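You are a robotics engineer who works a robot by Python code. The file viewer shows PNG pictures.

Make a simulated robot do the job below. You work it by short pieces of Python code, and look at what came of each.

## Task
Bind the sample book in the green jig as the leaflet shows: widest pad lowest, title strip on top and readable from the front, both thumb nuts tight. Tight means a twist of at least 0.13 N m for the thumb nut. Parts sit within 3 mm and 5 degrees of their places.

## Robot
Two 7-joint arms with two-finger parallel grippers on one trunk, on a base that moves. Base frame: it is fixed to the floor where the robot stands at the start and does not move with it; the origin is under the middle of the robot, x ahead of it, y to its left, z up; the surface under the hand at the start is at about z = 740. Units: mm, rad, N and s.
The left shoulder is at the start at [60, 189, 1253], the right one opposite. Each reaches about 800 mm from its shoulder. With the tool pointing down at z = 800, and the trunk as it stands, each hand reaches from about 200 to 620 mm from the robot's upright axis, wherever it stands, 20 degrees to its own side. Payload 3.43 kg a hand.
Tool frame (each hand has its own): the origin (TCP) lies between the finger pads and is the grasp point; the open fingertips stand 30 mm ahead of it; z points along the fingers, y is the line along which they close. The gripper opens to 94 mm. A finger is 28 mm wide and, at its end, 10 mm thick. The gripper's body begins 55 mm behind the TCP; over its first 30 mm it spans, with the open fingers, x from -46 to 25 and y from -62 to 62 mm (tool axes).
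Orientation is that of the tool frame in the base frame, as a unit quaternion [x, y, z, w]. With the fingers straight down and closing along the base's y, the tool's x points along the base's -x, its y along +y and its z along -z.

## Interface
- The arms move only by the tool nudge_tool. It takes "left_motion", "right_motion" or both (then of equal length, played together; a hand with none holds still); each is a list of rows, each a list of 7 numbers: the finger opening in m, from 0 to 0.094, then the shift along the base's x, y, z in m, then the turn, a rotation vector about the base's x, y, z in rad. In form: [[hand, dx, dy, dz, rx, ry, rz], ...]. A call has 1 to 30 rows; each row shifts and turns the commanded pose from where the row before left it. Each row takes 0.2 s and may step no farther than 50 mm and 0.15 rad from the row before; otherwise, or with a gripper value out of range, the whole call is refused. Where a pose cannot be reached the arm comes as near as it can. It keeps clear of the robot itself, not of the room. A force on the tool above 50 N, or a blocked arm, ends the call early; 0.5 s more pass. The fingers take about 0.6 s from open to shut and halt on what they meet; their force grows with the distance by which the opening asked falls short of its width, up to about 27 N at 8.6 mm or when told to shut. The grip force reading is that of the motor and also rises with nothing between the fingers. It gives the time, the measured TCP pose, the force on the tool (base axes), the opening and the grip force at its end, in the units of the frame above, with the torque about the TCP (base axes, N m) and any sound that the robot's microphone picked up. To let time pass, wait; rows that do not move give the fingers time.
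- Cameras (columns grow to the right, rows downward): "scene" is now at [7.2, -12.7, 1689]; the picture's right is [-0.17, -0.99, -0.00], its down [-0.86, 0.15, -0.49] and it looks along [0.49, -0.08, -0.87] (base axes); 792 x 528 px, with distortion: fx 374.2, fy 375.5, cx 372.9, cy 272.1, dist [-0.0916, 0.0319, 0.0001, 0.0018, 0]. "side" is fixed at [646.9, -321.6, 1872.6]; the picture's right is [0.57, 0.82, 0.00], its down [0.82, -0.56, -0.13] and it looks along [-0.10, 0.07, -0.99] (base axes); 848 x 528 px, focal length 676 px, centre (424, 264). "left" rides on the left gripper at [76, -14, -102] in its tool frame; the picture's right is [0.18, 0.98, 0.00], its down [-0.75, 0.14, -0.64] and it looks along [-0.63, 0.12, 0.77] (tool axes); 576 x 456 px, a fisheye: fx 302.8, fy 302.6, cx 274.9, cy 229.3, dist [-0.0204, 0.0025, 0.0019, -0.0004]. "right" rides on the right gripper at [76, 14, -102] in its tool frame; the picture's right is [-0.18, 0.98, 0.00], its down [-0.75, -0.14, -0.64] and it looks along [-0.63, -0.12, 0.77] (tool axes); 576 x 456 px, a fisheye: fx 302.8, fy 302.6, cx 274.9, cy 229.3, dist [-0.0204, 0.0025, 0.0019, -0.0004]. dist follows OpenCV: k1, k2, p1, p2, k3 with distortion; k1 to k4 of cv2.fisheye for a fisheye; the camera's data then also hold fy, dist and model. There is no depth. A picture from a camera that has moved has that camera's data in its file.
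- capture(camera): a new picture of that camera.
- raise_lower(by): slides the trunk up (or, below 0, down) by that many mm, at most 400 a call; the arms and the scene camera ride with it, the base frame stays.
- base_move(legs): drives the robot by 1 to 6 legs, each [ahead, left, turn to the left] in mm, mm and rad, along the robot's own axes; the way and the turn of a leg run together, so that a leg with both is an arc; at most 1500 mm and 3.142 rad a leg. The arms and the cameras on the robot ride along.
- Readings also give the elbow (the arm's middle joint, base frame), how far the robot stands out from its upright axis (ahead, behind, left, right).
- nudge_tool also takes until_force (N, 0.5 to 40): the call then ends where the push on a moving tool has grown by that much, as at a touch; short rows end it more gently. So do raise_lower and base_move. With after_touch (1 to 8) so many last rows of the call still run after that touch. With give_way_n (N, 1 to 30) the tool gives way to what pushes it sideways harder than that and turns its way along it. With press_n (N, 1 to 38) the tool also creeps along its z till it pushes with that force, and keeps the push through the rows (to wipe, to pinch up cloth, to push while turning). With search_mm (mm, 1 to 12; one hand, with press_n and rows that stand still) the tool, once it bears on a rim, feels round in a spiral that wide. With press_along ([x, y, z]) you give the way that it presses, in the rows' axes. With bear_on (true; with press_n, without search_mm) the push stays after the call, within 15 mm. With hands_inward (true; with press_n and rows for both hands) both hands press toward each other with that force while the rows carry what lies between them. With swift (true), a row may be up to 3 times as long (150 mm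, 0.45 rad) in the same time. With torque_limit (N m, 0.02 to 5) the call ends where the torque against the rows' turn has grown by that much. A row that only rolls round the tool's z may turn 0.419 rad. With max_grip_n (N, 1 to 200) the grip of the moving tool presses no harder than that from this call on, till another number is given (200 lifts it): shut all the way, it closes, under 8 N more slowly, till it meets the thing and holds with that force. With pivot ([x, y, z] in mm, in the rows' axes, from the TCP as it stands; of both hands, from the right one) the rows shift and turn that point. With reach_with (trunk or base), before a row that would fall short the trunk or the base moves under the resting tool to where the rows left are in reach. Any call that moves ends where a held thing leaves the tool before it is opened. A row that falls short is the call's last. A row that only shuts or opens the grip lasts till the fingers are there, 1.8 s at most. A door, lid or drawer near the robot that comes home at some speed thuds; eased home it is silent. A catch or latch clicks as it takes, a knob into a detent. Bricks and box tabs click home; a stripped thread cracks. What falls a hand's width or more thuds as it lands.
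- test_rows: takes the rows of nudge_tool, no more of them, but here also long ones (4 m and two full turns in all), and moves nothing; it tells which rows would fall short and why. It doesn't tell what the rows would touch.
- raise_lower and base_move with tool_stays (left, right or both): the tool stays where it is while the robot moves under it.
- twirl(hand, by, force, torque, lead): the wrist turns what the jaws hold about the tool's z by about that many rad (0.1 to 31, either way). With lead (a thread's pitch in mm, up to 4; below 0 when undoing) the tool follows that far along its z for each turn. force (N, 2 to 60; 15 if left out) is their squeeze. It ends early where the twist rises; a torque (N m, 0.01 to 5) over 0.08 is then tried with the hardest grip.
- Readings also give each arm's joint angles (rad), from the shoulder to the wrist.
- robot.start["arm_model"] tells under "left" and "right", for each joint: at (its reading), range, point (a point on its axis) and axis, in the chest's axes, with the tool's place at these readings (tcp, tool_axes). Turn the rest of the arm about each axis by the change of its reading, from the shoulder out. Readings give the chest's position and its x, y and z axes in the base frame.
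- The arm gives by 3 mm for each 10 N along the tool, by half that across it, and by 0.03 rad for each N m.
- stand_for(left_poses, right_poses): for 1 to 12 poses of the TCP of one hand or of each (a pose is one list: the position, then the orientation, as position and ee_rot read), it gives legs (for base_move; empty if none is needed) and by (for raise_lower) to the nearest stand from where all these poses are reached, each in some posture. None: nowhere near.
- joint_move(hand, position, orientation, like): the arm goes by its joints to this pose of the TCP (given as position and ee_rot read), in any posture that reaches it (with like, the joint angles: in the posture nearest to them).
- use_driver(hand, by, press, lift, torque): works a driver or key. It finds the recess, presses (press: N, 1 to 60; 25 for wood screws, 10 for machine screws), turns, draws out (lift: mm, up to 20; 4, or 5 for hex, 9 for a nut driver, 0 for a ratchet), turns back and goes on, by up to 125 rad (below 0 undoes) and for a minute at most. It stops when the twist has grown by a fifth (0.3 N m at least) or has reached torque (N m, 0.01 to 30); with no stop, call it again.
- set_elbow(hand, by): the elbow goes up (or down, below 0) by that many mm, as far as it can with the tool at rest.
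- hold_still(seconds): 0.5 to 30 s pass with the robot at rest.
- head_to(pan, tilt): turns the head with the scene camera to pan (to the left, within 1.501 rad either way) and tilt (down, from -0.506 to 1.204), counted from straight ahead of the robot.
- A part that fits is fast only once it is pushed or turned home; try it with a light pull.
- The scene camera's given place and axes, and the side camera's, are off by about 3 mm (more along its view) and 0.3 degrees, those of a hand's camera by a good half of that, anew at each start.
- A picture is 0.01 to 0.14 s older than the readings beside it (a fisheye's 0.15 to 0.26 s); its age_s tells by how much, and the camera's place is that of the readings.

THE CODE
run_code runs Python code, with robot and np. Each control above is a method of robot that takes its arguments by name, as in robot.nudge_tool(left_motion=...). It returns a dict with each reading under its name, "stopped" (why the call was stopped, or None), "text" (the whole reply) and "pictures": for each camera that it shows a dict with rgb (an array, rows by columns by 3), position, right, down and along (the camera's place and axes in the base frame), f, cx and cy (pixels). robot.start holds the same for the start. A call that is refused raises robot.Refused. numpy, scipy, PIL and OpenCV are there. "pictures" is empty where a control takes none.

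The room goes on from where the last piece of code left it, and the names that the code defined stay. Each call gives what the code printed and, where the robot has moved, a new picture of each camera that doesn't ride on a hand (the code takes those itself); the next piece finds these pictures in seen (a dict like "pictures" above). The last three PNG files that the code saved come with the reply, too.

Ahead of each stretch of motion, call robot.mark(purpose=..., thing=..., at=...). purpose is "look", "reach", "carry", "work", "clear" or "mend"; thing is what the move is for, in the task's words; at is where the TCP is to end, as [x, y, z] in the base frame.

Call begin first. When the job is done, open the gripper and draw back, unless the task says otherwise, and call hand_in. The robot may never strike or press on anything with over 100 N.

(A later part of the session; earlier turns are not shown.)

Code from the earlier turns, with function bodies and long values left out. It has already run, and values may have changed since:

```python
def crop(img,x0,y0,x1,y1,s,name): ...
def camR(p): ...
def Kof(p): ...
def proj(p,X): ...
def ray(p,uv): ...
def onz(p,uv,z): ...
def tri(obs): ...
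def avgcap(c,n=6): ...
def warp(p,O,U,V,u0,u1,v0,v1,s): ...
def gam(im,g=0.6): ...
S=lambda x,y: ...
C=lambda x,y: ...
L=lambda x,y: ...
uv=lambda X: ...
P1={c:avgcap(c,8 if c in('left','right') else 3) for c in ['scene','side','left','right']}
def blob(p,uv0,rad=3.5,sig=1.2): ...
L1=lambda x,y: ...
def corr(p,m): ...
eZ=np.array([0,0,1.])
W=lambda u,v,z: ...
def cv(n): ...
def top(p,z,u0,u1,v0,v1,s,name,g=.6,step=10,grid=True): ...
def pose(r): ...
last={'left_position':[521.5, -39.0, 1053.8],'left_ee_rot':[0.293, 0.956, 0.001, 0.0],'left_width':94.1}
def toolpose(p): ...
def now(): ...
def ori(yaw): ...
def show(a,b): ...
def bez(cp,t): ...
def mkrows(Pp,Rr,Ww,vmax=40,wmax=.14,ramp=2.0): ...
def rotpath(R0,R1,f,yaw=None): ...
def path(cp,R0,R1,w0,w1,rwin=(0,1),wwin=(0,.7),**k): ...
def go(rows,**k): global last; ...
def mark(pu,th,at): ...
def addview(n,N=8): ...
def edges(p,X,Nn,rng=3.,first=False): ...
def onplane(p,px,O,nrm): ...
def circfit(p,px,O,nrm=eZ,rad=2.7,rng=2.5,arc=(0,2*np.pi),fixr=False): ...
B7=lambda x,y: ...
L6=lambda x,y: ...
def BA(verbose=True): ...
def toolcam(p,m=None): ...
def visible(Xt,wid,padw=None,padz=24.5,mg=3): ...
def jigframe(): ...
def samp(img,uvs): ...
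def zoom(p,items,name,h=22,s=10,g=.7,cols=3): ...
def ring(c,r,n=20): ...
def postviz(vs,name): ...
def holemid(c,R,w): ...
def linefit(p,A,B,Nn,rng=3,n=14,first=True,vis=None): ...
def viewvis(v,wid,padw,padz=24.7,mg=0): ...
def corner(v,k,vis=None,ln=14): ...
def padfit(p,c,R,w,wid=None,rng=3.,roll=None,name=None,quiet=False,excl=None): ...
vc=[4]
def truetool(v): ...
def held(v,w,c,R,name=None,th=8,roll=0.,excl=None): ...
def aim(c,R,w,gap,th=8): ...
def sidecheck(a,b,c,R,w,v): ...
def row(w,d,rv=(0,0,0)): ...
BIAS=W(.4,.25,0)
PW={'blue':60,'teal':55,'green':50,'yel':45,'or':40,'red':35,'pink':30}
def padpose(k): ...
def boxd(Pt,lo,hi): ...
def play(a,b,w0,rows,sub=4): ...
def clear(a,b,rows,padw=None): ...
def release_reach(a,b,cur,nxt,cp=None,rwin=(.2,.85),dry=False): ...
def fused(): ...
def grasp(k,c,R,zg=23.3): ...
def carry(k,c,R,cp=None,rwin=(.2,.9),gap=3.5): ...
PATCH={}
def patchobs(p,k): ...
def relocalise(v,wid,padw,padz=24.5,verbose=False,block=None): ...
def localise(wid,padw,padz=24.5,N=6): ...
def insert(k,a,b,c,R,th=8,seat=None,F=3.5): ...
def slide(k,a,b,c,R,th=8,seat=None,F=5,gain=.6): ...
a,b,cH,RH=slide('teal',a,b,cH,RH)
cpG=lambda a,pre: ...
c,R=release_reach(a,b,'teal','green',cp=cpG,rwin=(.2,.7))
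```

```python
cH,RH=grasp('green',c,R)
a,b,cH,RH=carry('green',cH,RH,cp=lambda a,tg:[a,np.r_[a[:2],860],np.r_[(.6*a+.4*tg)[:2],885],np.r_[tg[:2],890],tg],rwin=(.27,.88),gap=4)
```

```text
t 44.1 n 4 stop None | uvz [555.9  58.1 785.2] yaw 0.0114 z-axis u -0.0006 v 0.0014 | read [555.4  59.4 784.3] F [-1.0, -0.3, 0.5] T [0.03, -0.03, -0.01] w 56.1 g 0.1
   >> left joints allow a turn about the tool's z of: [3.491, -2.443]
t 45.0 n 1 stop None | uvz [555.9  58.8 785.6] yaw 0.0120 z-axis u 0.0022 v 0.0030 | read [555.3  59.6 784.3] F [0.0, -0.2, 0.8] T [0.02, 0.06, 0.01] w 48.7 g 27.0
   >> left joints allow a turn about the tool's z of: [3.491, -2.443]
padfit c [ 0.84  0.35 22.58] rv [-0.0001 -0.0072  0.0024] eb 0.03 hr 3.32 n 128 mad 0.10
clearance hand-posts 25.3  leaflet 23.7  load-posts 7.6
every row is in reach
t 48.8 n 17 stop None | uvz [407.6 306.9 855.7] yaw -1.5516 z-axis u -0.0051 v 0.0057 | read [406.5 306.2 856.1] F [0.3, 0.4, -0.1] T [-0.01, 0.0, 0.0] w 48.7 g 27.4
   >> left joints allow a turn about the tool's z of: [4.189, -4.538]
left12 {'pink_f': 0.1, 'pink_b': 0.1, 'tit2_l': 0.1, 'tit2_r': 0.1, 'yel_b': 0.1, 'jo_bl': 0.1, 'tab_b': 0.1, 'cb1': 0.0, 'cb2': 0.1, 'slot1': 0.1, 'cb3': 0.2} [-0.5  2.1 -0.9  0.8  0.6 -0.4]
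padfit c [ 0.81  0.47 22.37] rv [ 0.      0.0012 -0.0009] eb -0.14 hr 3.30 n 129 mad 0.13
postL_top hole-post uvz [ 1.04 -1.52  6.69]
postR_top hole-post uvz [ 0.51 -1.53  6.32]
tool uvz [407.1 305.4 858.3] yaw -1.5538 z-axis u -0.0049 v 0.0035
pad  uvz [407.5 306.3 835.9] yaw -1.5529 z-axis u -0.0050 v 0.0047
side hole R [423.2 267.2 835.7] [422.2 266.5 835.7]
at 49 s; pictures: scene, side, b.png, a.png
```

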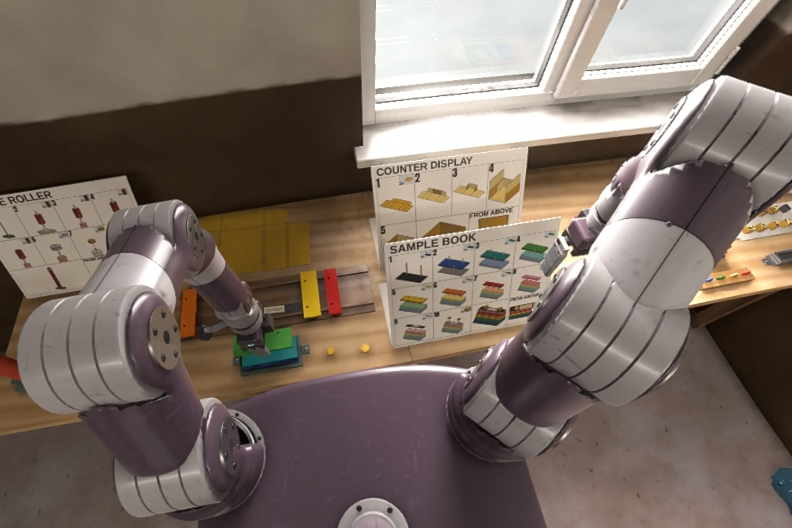

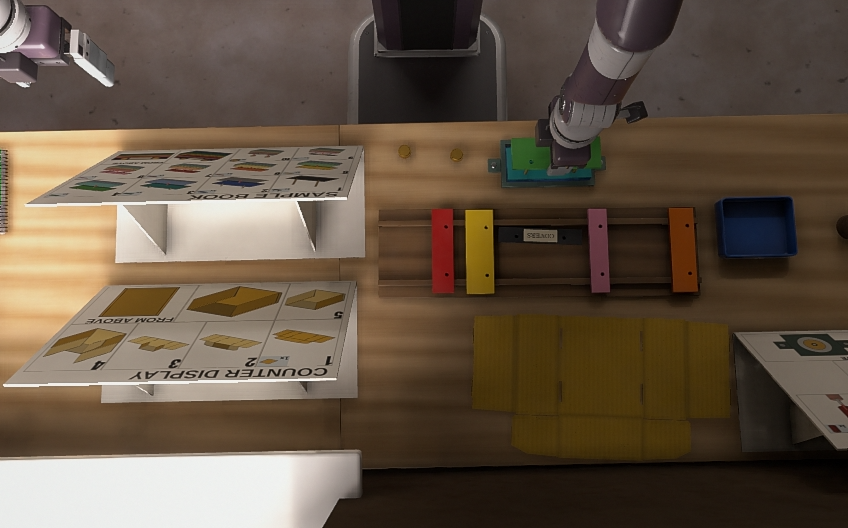

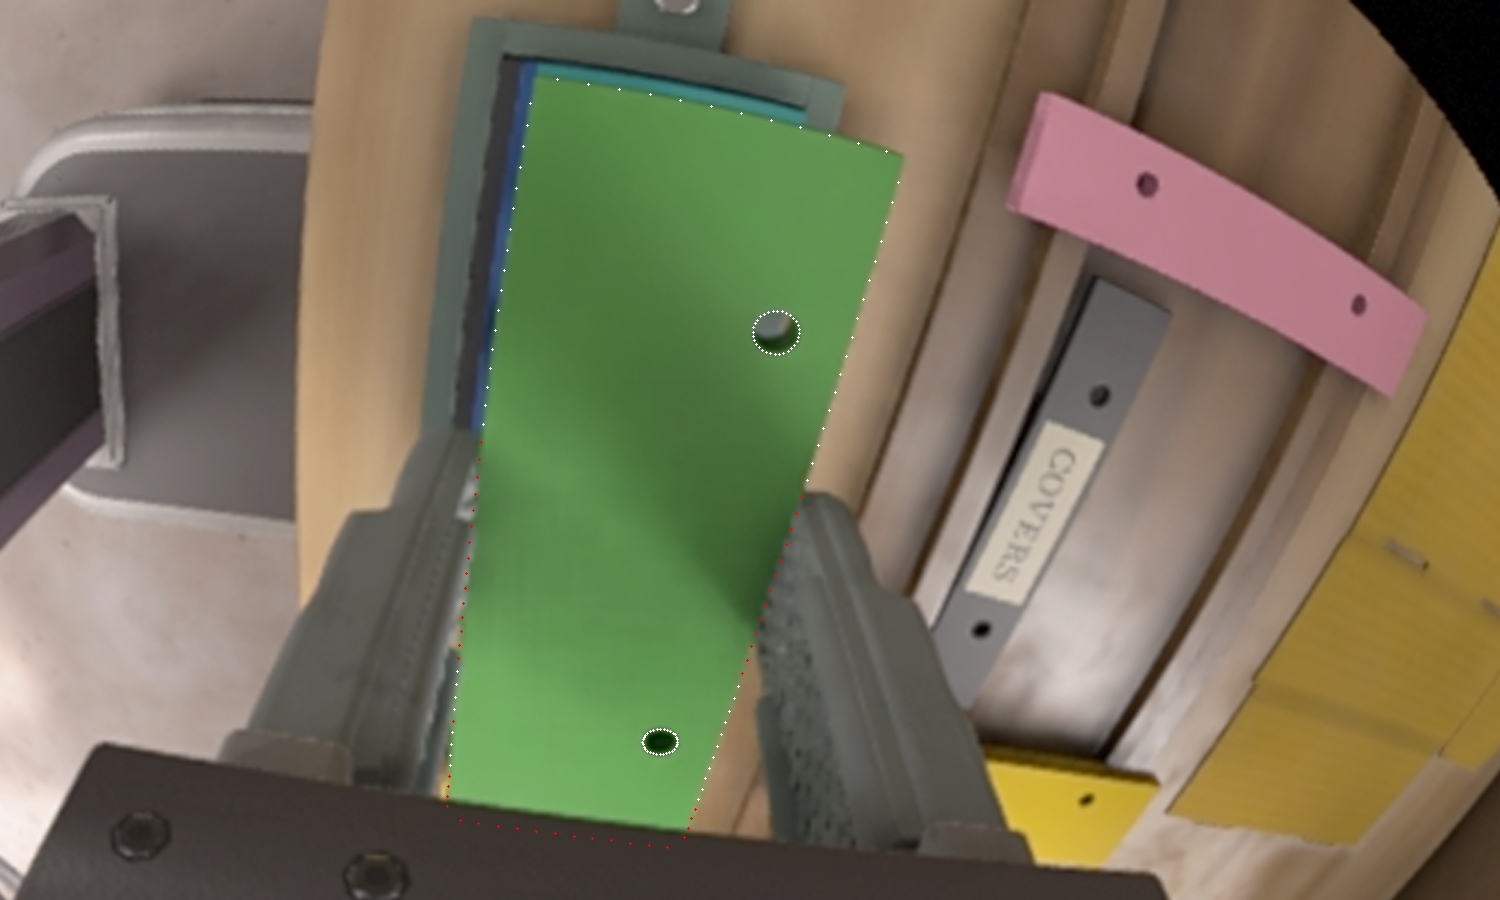

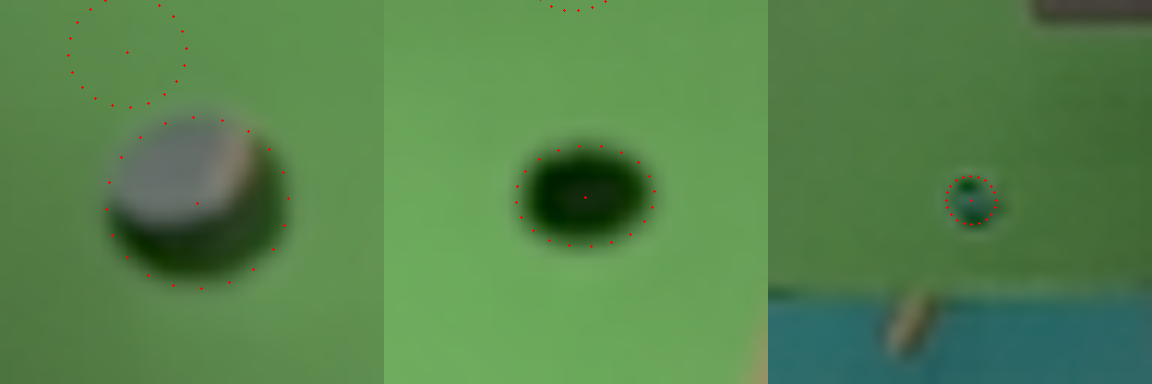

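```python
SEAT=[767.9]
def insert(k,a,b,c,R,th=8,F=5,gain=.75):
    w=PW[k]; tg,Rt=aim(c,R,w,1.8,th); tg=tg+BIAS
    if tg[2]>a[2]-.5: tg[2]=a[2]-.5
    seat=SEAT[0]
    d=(tg-a)*[gain,gain,1]; rv=(Rt*b.inv()).as_rotvec()*.5
    rows=[row(0,d*[.7,.7,.5],rv*.7),row(0,d*[.3,.3,.5],rv*.3)]+[row(0,-1.3*eZ)]*4+[row(0,-2.5*eZ)]
    rem=tg[2]-7.7-(seat+th+c[2])-2.5
    if rem>0: n=int(np.ceil(rem/5)); rows+=[row(0,-rem/n*eZ)]*n
    rows+=[row(0,-1.2*eZ)]*4
    r=go(rows,until_force=F)
    vc[0]+=1; v=f'left{vc[0]}'; addview(v,5); relocalise(v,w-1,w,c[2],block=['jo_fl','jo_bl'])
    a,b,c,R=held(v,w,c,R,'b.png',th=th,excl=lambda A,tag:tag>3)
    print('top expected',seat+th)
    return a,b,c,R
a,b,cH,RH=insert('green',a,b,cH,RH)
```

```text
t 53.4 n 21 stop stopped in row 20 (left hand): the force on the tool changed by as much as was asked; the commanded pose now lies on the row's line, as far along as the tool got | uvz [407.4 306.2 798.9] yaw -1.5427 z-axis u 0.0011 v 0.0061 | read [408.5 306.1 798.4] F [0.0, -1.3, 0.0] T [0.0, 0.02, 0.02] w 48.7 g 27.3
   >> left joints allow a turn about the tool's z of: [4.189, -4.538]
   >> stopped in row 20 (left hand): the force on the tool changed by as much as was asked; the commanded pose now lies on the row's line, as far along as the tool got
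left13 {'pink_f': 0.2, 'tit2_l': 0.1, 'tit2_r': 0.3, 'tab_b': 0.6, 'cb2': 0.5} [ 0.2 -1.6  0.6  1.7  0.6 -0.8]
padfit c [ 0.9   0.56 21.29] rv [-0.     -0.0194 -0.0027] eb -0.10 hr 3.27 n 63 mad 0.16
postL_top hole-post uvz [  1.24  -0.15 -53.89]
postR_top hole-post uvz [  1.47  -0.14 -52.48]
tool uvz [407.4 306.7 797.4] yaw -1.5461 z-axis u 0.0029 v 0.0020
pad  uvz [408.  307.7 776.1] yaw -1.5435 z-axis u 0.0034 v -0.0174
top expected 775.9
at 53 s; pictures: scene, side, b.png
```

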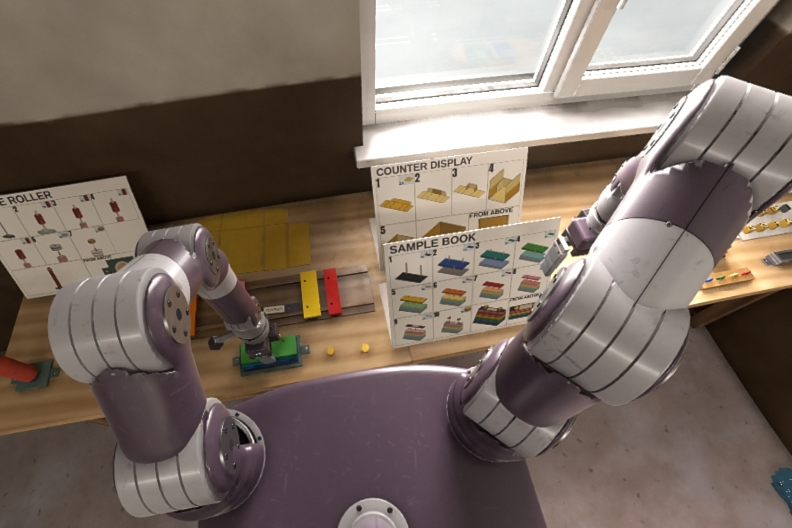

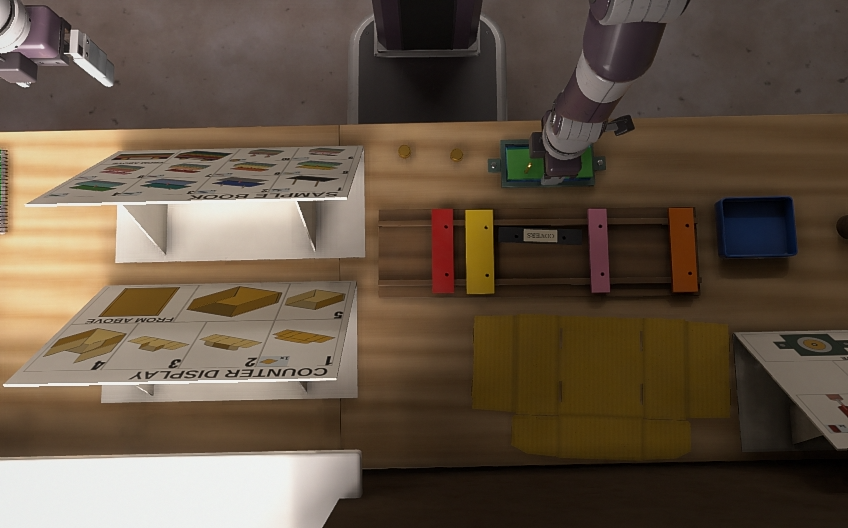

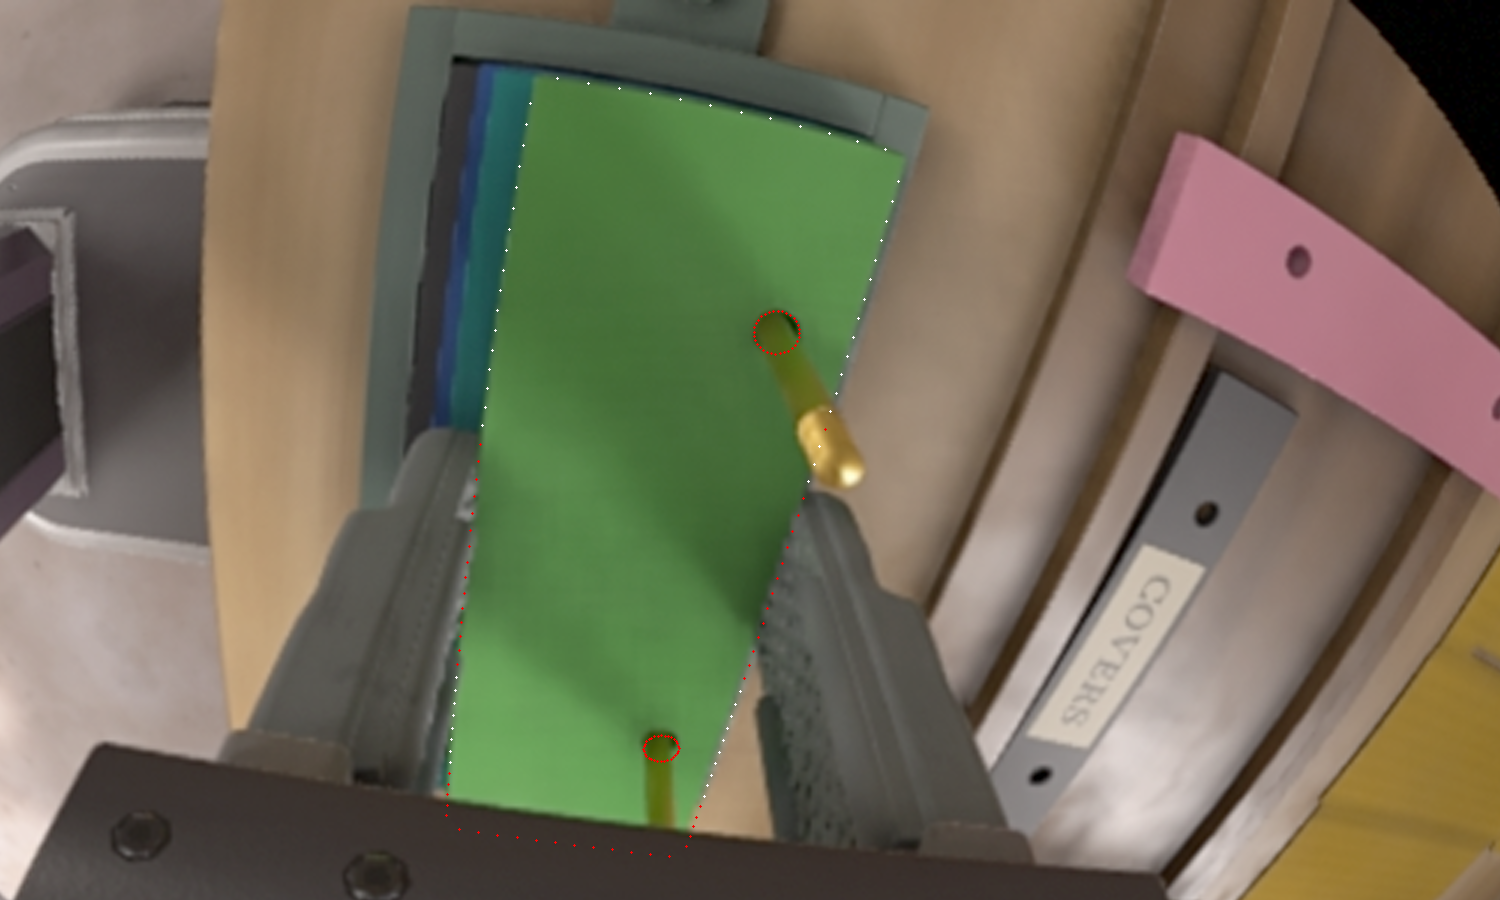

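```python
SEAT[0]=775.9
c,R=release_reach(a,b,'green','yel',cp=lambda a,pre:[a,np.r_[a[:2],895],pre+W(0,15,80),pre],rwin=(.22,.85))
assert np.abs(c-[0,0,45]).max()<4
cH,RH=grasp('yel',c,R,zg=23.8)
a,b,cH,RH=carry('yel',cH,RH,cp=lambda a,tg:[a,np.r_[a[:2],875],np.r_[(.8*a+.2*tg)[:2],882],np.r_[tg[:2],885],tg],rwin=(.2,.88),gap=3.5)
```

```text
clearance hand-posts 7.8  leaflet 146.0  load-posts 999.0
every row is in reach
t 54.0 n 1 stop None | uvz [408.4 307.3 798.7] yaw -1.5416 z-axis u -0.0013 v 0.0062 | read [408.7 306.3 797.7] F [-0.3, 0.6, -0.9] T [0.01, 0.05, 0.0] w 56.9 g 0.3
   >> left joints allow a turn about the tool's z of: [4.189, -4.538]
t 57.5 n 16 stop None | uvz [554.4 189.9 807.3] yaw 0.0115 z-axis u -0.0021 v -0.0007 | read [554.7 189.9 807.3] F [0.2, 0.2, -0.2] T [0.01, 0.03, -0.01] w 50.8 g 0.0
   >> left joints allow a turn about the tool's z of: [3.142, -2.618]
padfit c [ 0.09 -0.46 47.74] rv [-0.0007 -0.0073  0.0058] eb -0.01 hr 3.26 n 178 mad 0.09
t 58.6 n 4 stop None | uvz [553.9 191.1 784.4] yaw 0.0115 z-axis u -0.0003 v -0.0021 | read [554.  190.1 784.4] F [0.1, 0.8, 0.6] T [-0.01, 0.01, 0.02] w 50.8 g 0.2
   >> left joints allow a turn about the tool's z of: [3.142, -2.618]
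t 59.5 n 1 stop None | uvz [551.8 189.9 784.5] yaw 0.0047 z-axis u -0.0039 v -0.0000 | read [553.7 189.9 784.7] F [0.0, -0.8, -0.2] T [-0.01, -0.02, 0.0] w 43.9 g 26.5
   >> left joints allow a turn about the tool's z of: [3.142, -2.618]
padfit c [-0.61  0.33 21.74] rv [-0.     -0.0032 -0.0006] eb -0.04 hr 3.32 n 126 mad 0.09
clearance hand-posts 20.2  leaflet 145.4  load-posts 6.4
every row is in reach
t 63.1 n 16 stop None | uvz [410.9 308.7 853.6] yaw -1.5478 z-axis u -0.0059 v 0.0029 | read [409.9 309.3 853.3] F [0.5, -0.1, -0.5] T [0.0, -0.02, 0.02] w 43.9 g 26.8
   >> left joints allow a turn about the tool's z of: [4.189, -6.283]
left14 {'pink_f': 0.1, 'pink_b': 0.1, 'tit2_l': 0.0, 'tit2_r': 0.2, 'jo_bl': 0.2, 'tab_f': 0.9, 'tab_b': 0.3, 'cb1': 0.3, 'cb2': 0.1, 'slot1': 0.1, 'cb3': 0.1} [-0.   2.3 -2.   1.   0.9 -0.7]
padfit c [-0.85  0.48 22.03] rv [-0.0001 -0.0046 -0.0019] eb 0.00 hr 3.31 n 126 mad 0.13
postL_top hole-post uvz [ 2.06 -0.87  5.78]
postR_top hole-post uvz [ 1.79 -0.87  6.12]
tool uvz [410.7 307.8 857.4] yaw -1.5516 z-axis u -0.0052 v 0.0003
pad  uvz [411.1 307.  835.4] yaw -1.5496 z-axis u -0.0050 v -0.0043
side hole R [423.8 267.9 835.5] [423.5 267.3 835.5]
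at 63 s; pictures: scene, side, b.png, a.png
```

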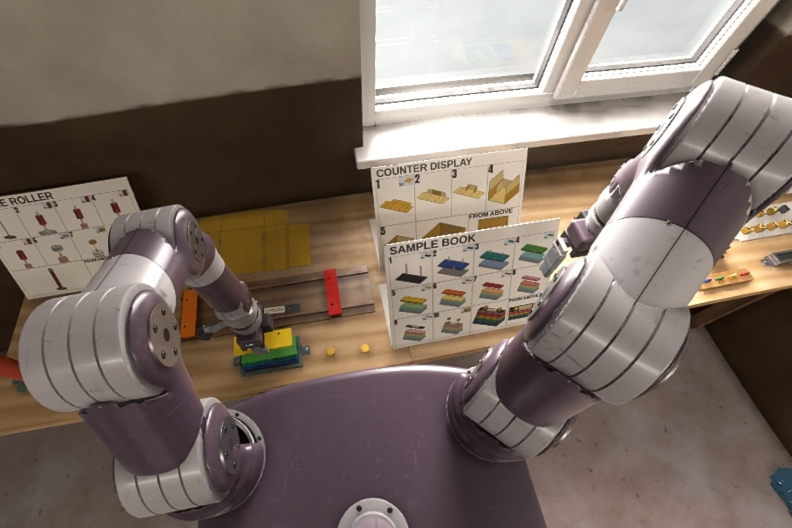

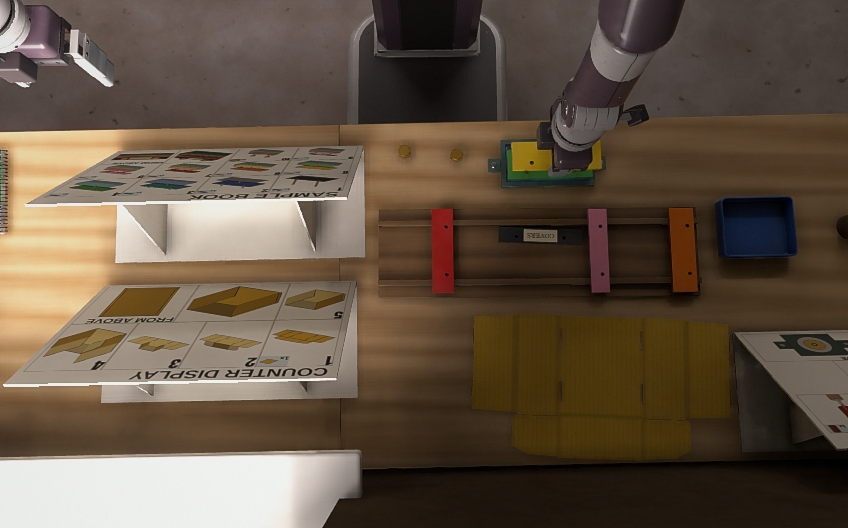

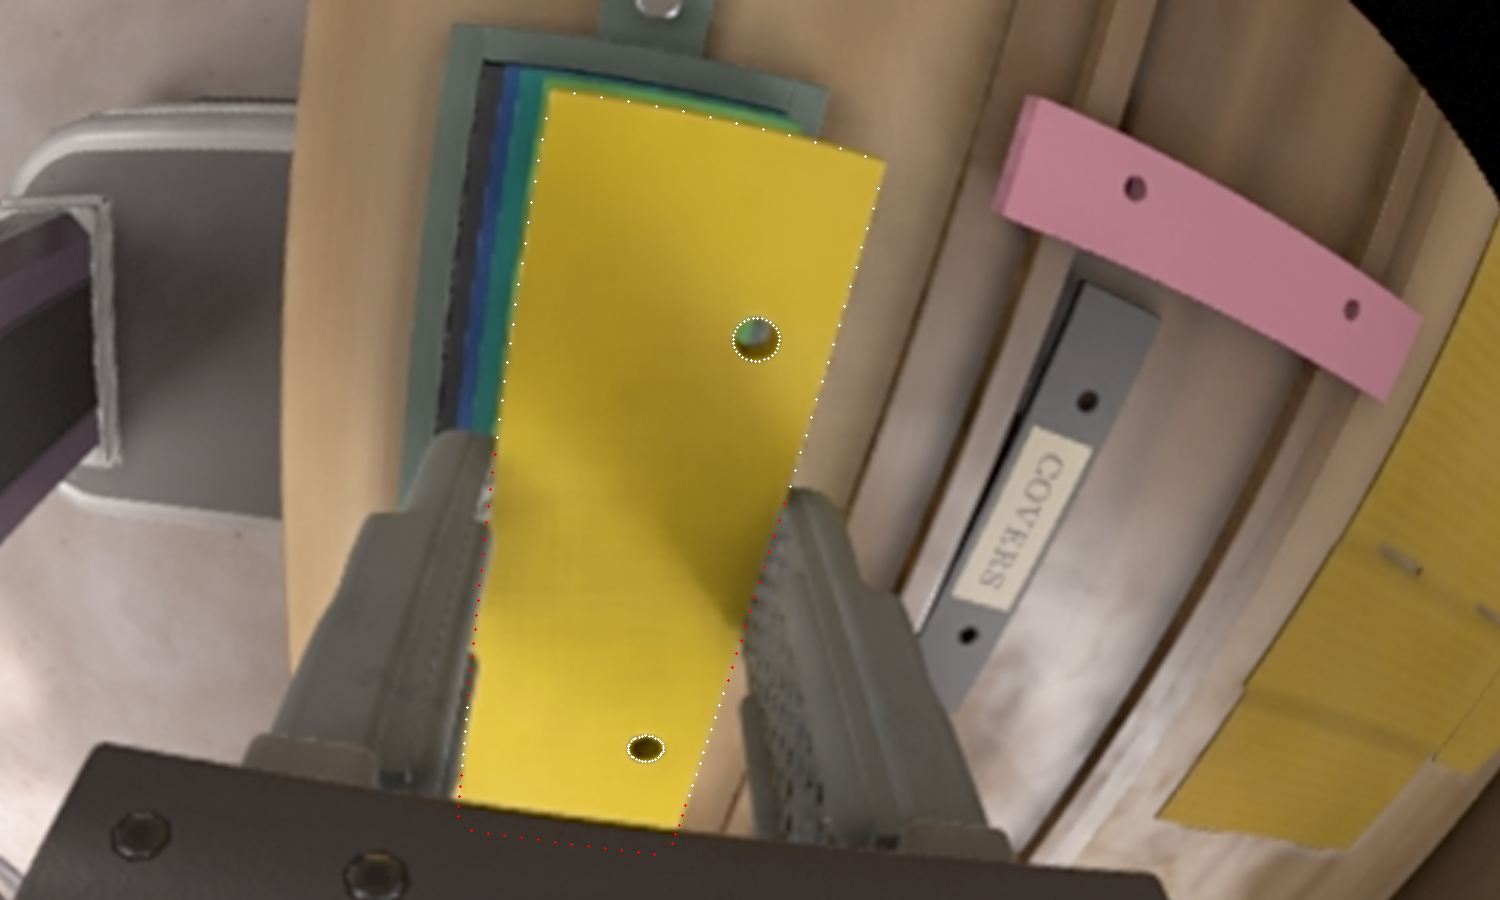

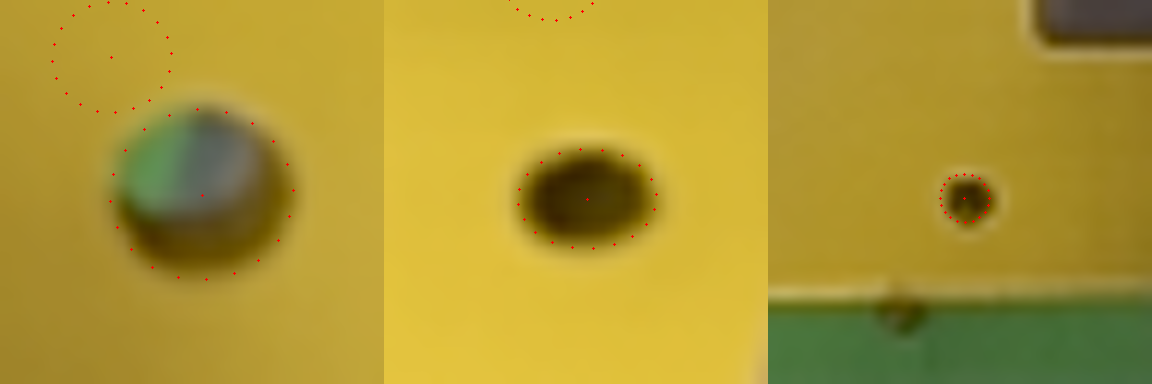

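```python
BIAS=W(.2,.1,0)
a,b,cH,RH=insert('yel',a,b,cH,RH,gain=.85)
```

```text
t 65.4 n 19 stop stopped in row 9 (left hand): the force on the tool changed by as much as was asked; the commanded pose now lies on the row's line, as far along as the tool got | uvz [409.1 310.8 840.9] yaw -1.5474 z-axis u -0.0049 v 0.0013 | read [408.  309.3 841.1] F [-0.1, -0.2, -0.4] T [0.0, 0.02, 0.0] w 43.9 g 27.1
   >> left joints allow a turn about the tool's z of: [4.189, -6.283]
   >> stopped in row 9 (left hand): the force on the tool changed by as much as was asked; the commanded pose now lies on the row's line, as far along as the tool got
left15 {'pink_f': 0.2, 'pink_b': 0.1, 'tit2_l': 0.0, 'tit2_r': 0.1, 'tab_f': 2.7, 'tab_b': 0.8, 'cb2': 0.1, 'slot1': 0.1, 'cb3': 0.1} [-0.9  1.   0.3 -0.4  0.6 -0.5]
padfit c [-0.71  0.41 21.44] rv [-0.      0.0039 -0.0034] eb -0.10 hr 3.27 n 63 mad 0.08
postL_top hole-post uvz [-0.82  1.12 -9.24]
postR_top hole-post uvz [-0.85  1.12 -9.76]
tool uvz [408.  309.5 841.3] yaw -1.5500 z-axis u -0.0050 v 0.0025
pad  uvz [408.4 308.9 819.9] yaw -1.5467 z-axis u -0.0050 v 0.0064
top expected 783.9
at 65 s; pictures: scene, side, b.png
```

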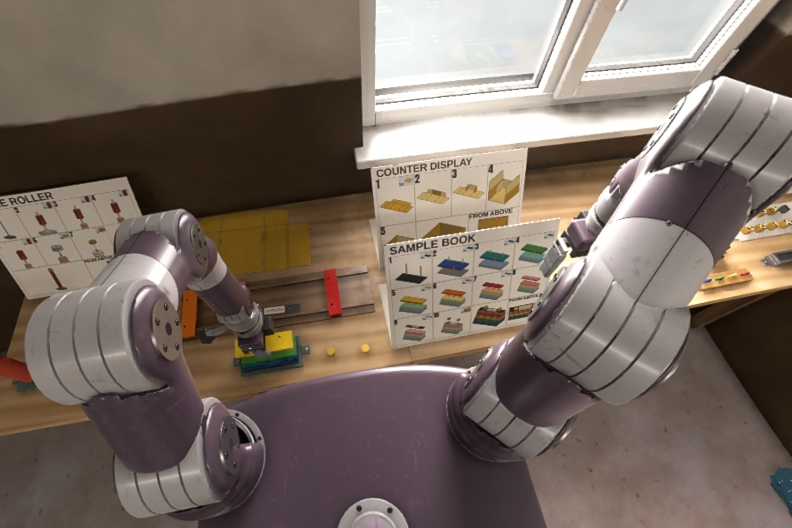

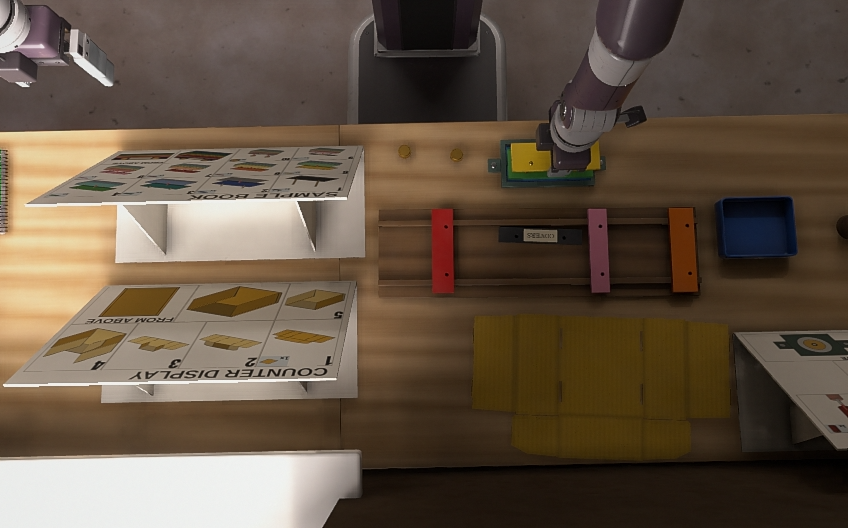

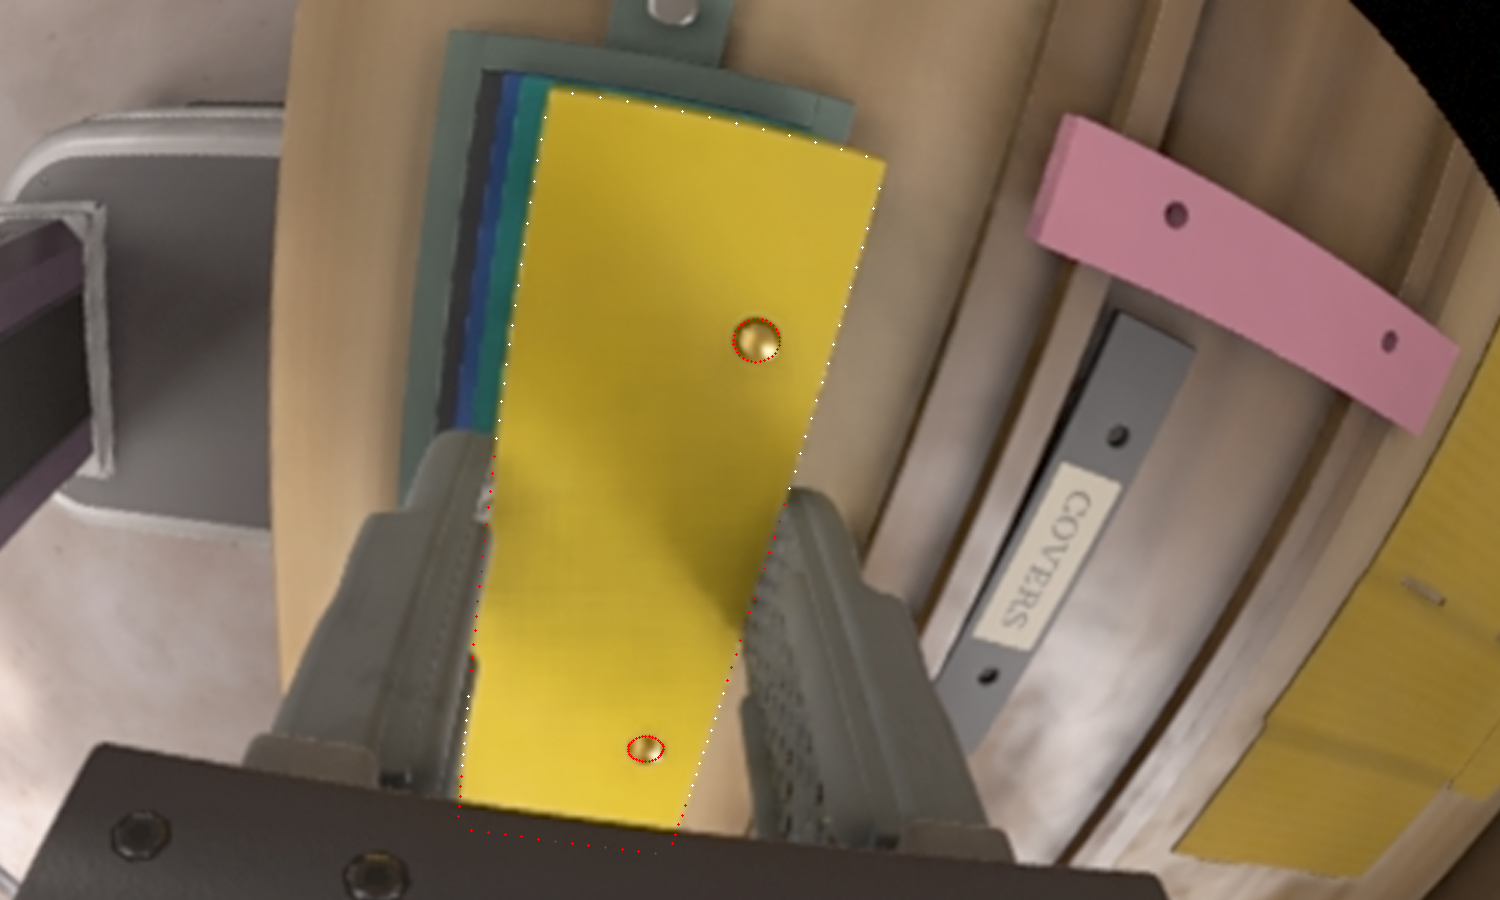

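```python
a,b,cH,RH=slide('yel',a,b,np.array([-.8,.45,21.9]),RH,seat=SEAT[0],gain=.6)
```

```text
t 68.5 n 12 stop stopped in row 12 (left hand): the force on the tool changed by as much as was asked; the commanded pose now lies on the row's line, as far along as the tool got | uvz [408.8 308.7 806.6] yaw -1.5482 z-axis u -0.0051 v 0.0026 | read [408.2 307.4 805. ] F [-0.1, -0.3, -0.3] T [0.0, -0.01, 0.02] w 43.9 g 27.1
   >> left joints allow a turn about the tool's z of: [4.189, -6.283]
   >> stopped in row 12 (left hand): the force on the tool changed by as much as was asked; the commanded pose now lies on the row's line, as far along as the tool got
left16 {'pink_f': 0.0, 'tit2_l': 0.0, 'tit2_r': 0.1, 'cb2': 0.1, 'slot1': 0.1, 'cb3': 0.3} [-0.  -0.3  0.9  0.6  0.4 -0.8]
padfit c [-0.7   0.45 21.61] rv [-0.      0.0028 -0.0025] eb -0.10 hr 3.27 n 62 mad 0.13
postL_top hole-post uvz [  0.13  -0.35 -45.13]
postR_top hole-post uvz [ -0.06  -0.36 -45.45]
tool uvz [408.8 308.1 805.7] yaw -1.5513 z-axis u -0.0034 v 0.0012
pad  uvz [409.2 307.4 784.1] yaw -1.5487 z-axis u -0.0034 v 0.0041
top expected 783.9
at 68 s; pictures: scene, side, b.png
```

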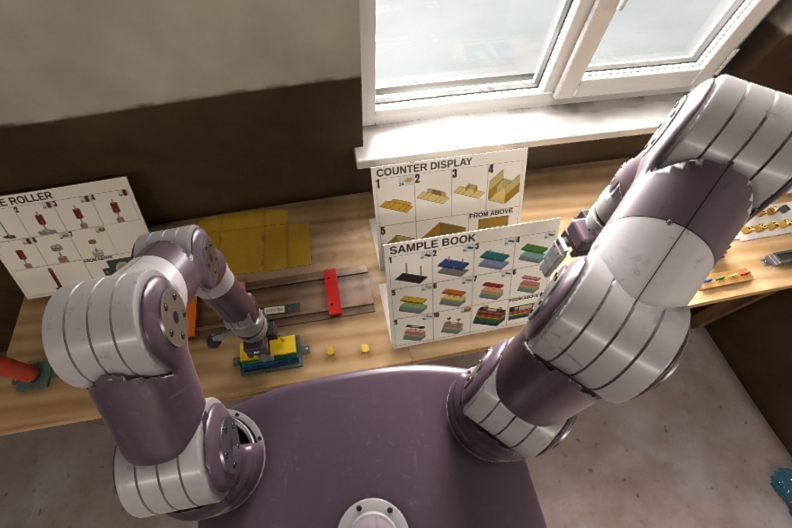

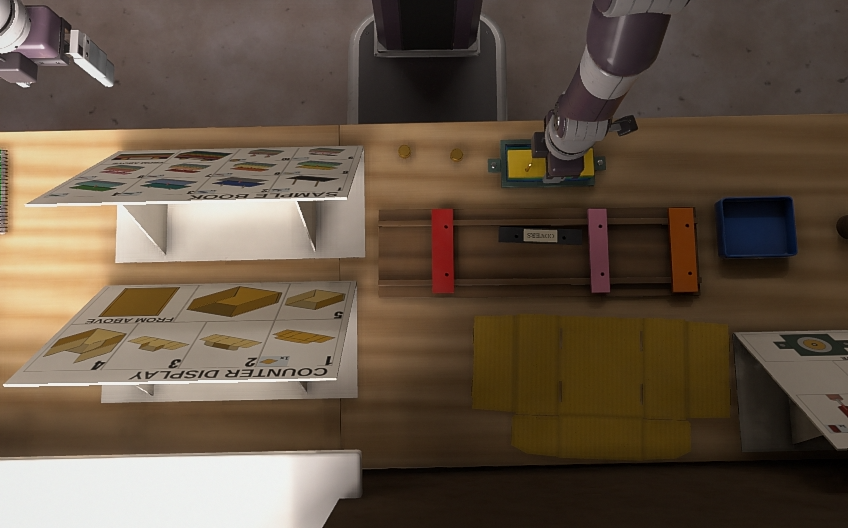

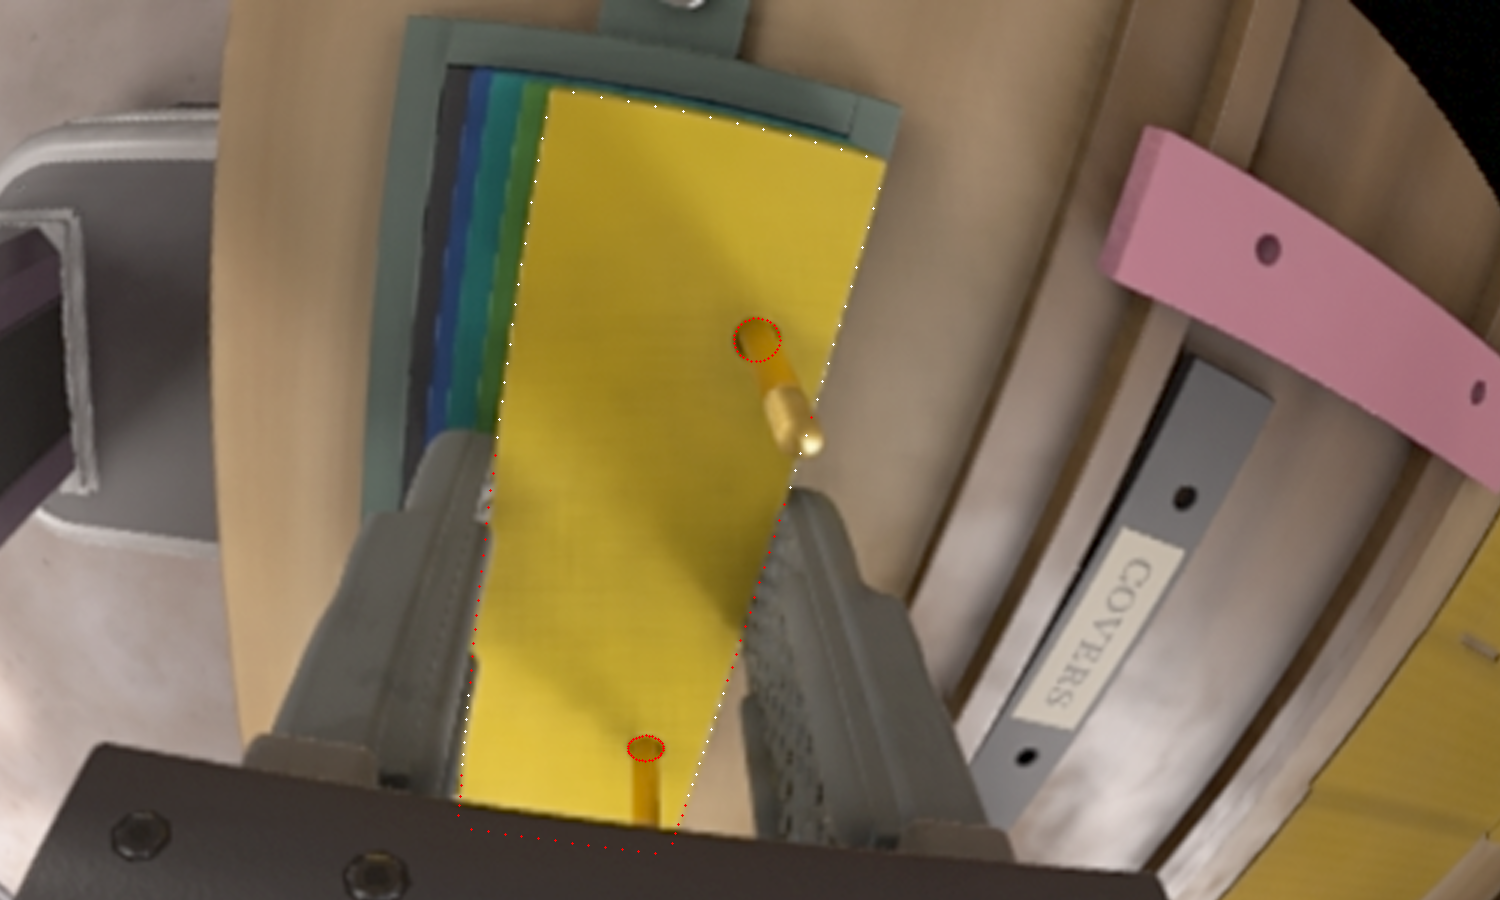

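```python
SEAT[0]=783.9
PATCH.pop('tab_f')
c,R=release_reach(a,b,'yel','or',cp=lambda a,pre:[a,np.r_[a[:2],905],pre+W(0,-40,75),pre],rwin=(.2,.85))
assert np.abs(c-[0,0,45]).max()<4
cH,RH=grasp('or',c,R,zg=24)
a,b,cH,RH=carry('or',cH,RH,cp=lambda a,tg:[a,np.r_[a[:2],875],np.r_[(.75*a+.25*tg)[:2],882],np.r_[tg[:2],885],tg],rwin=(.22,.88),gap=3.5)
```

```text
clearance hand-posts 12.9  leaflet 263.6  load-posts 999.0
every row is in reach
t 69.0 n 1 stop None | uvz [408.8 309.2 806.3] yaw -1.5481 z-axis u -0.0070 v 0.0027 | read [408.2 307.9 804.7] F [-0.2, -0.1, 1.5] T [0.0, 0.05, 0.0] w 51.9 g 0.4
   >> left joints allow a turn about the tool's z of: [4.189, -6.283]
t 72.8 n 16 stop None | uvz [550.5 529.3 808.6] yaw 0.0187 z-axis u -0.0013 v 0.0027 | read [550.  528.3 807.1] F [0.0, 0.4, -0.3] T [0.02, 0.0, 0.04] w 45.9 g 0.0
   >> left joints allow a turn about the tool's z of: [2.443, -3.491]
padfit c [-1.34 -1.72 45.37] rv [0.0024 0.0032 0.0073] eb -0.12 hr 3.27 n 178 mad 0.10
t 74.0 n 4 stop None | uvz [551.  526.3 786.9] yaw 0.0107 z-axis u -0.0048 v 0.0015 | read [551.  527.  785.7] F [0.3, 0.3, -0.9] T [0.01, 0.03, -0.01] w 45.9 g 0.1
   >> left joints allow a turn about the tool's z of: [2.443, -3.491]
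t 74.5 n 1 stop None | uvz [551.  526.7 787. ] yaw 0.0105 z-axis u -0.0060 v 0.0014 | read [551.  527.4 785.8] F [0.8, -1.3, -1.0] T [-0.02, -0.01, -0.03] w 38.7 g 26.5
   >> left joints allow a turn about the tool's z of: [2.443, -3.491]
padfit c [ 0.93  0.33 24.09] rv [-0.0001 -0.0037 -0.0009] eb -0.14 hr 3.30 n 124 mad 0.10
clearance hand-posts 21.2  leaflet 241.5  load-posts 8.2
every row is in reach
t 78.1 n 16 stop None | uvz [412.6 305.6 857.3] yaw -1.5489 z-axis u 0.0000 v -0.0007 | read [412.1 304.5 856.8] F [0.1, -1.1, -1.0] T [0.0, 0.02, -0.01] w 38.7 g 27.6
   >> left joints allow a turn about the tool's z of: [4.189, -6.283]
left17 {'pink_f': 0.1, 'pink_b': 0.1, 'tit2_l': 0.1, 'tit2_r': 0.1, 'jo_bl': 0.1, 'tab_b': 0.2, 'cb1': 0.1, 'cb2': 0.1, 'slot1': 0.0, 'slot2': 0.0, 'cb3': 0.3} [-0.3  0.6 -0.7  0.4 -0.2  0. ]
padfit c [ 0.53  0.44 24.64] rv [-0.0001 -0.0073 -0.0013] eb -0.05 hr 3.34 n 126 mad 0.15
postL_top hole-post uvz [ 1.23 -1.99  4.09]
postR_top hole-post uvz [ 1.17 -2.    4.81]
tool uvz [412.4 305.4 858.4] yaw -1.5484 z-axis u 0.0006 v -0.0016
pad  uvz [412.8 305.9 833.8] yaw -1.5471 z-axis u 0.0008 v -0.0089
side hole R [423.7 267.  834.2] [422.8 266.2 834.2]
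at 78 s; pictures: scene, side, b.png, a.png
```

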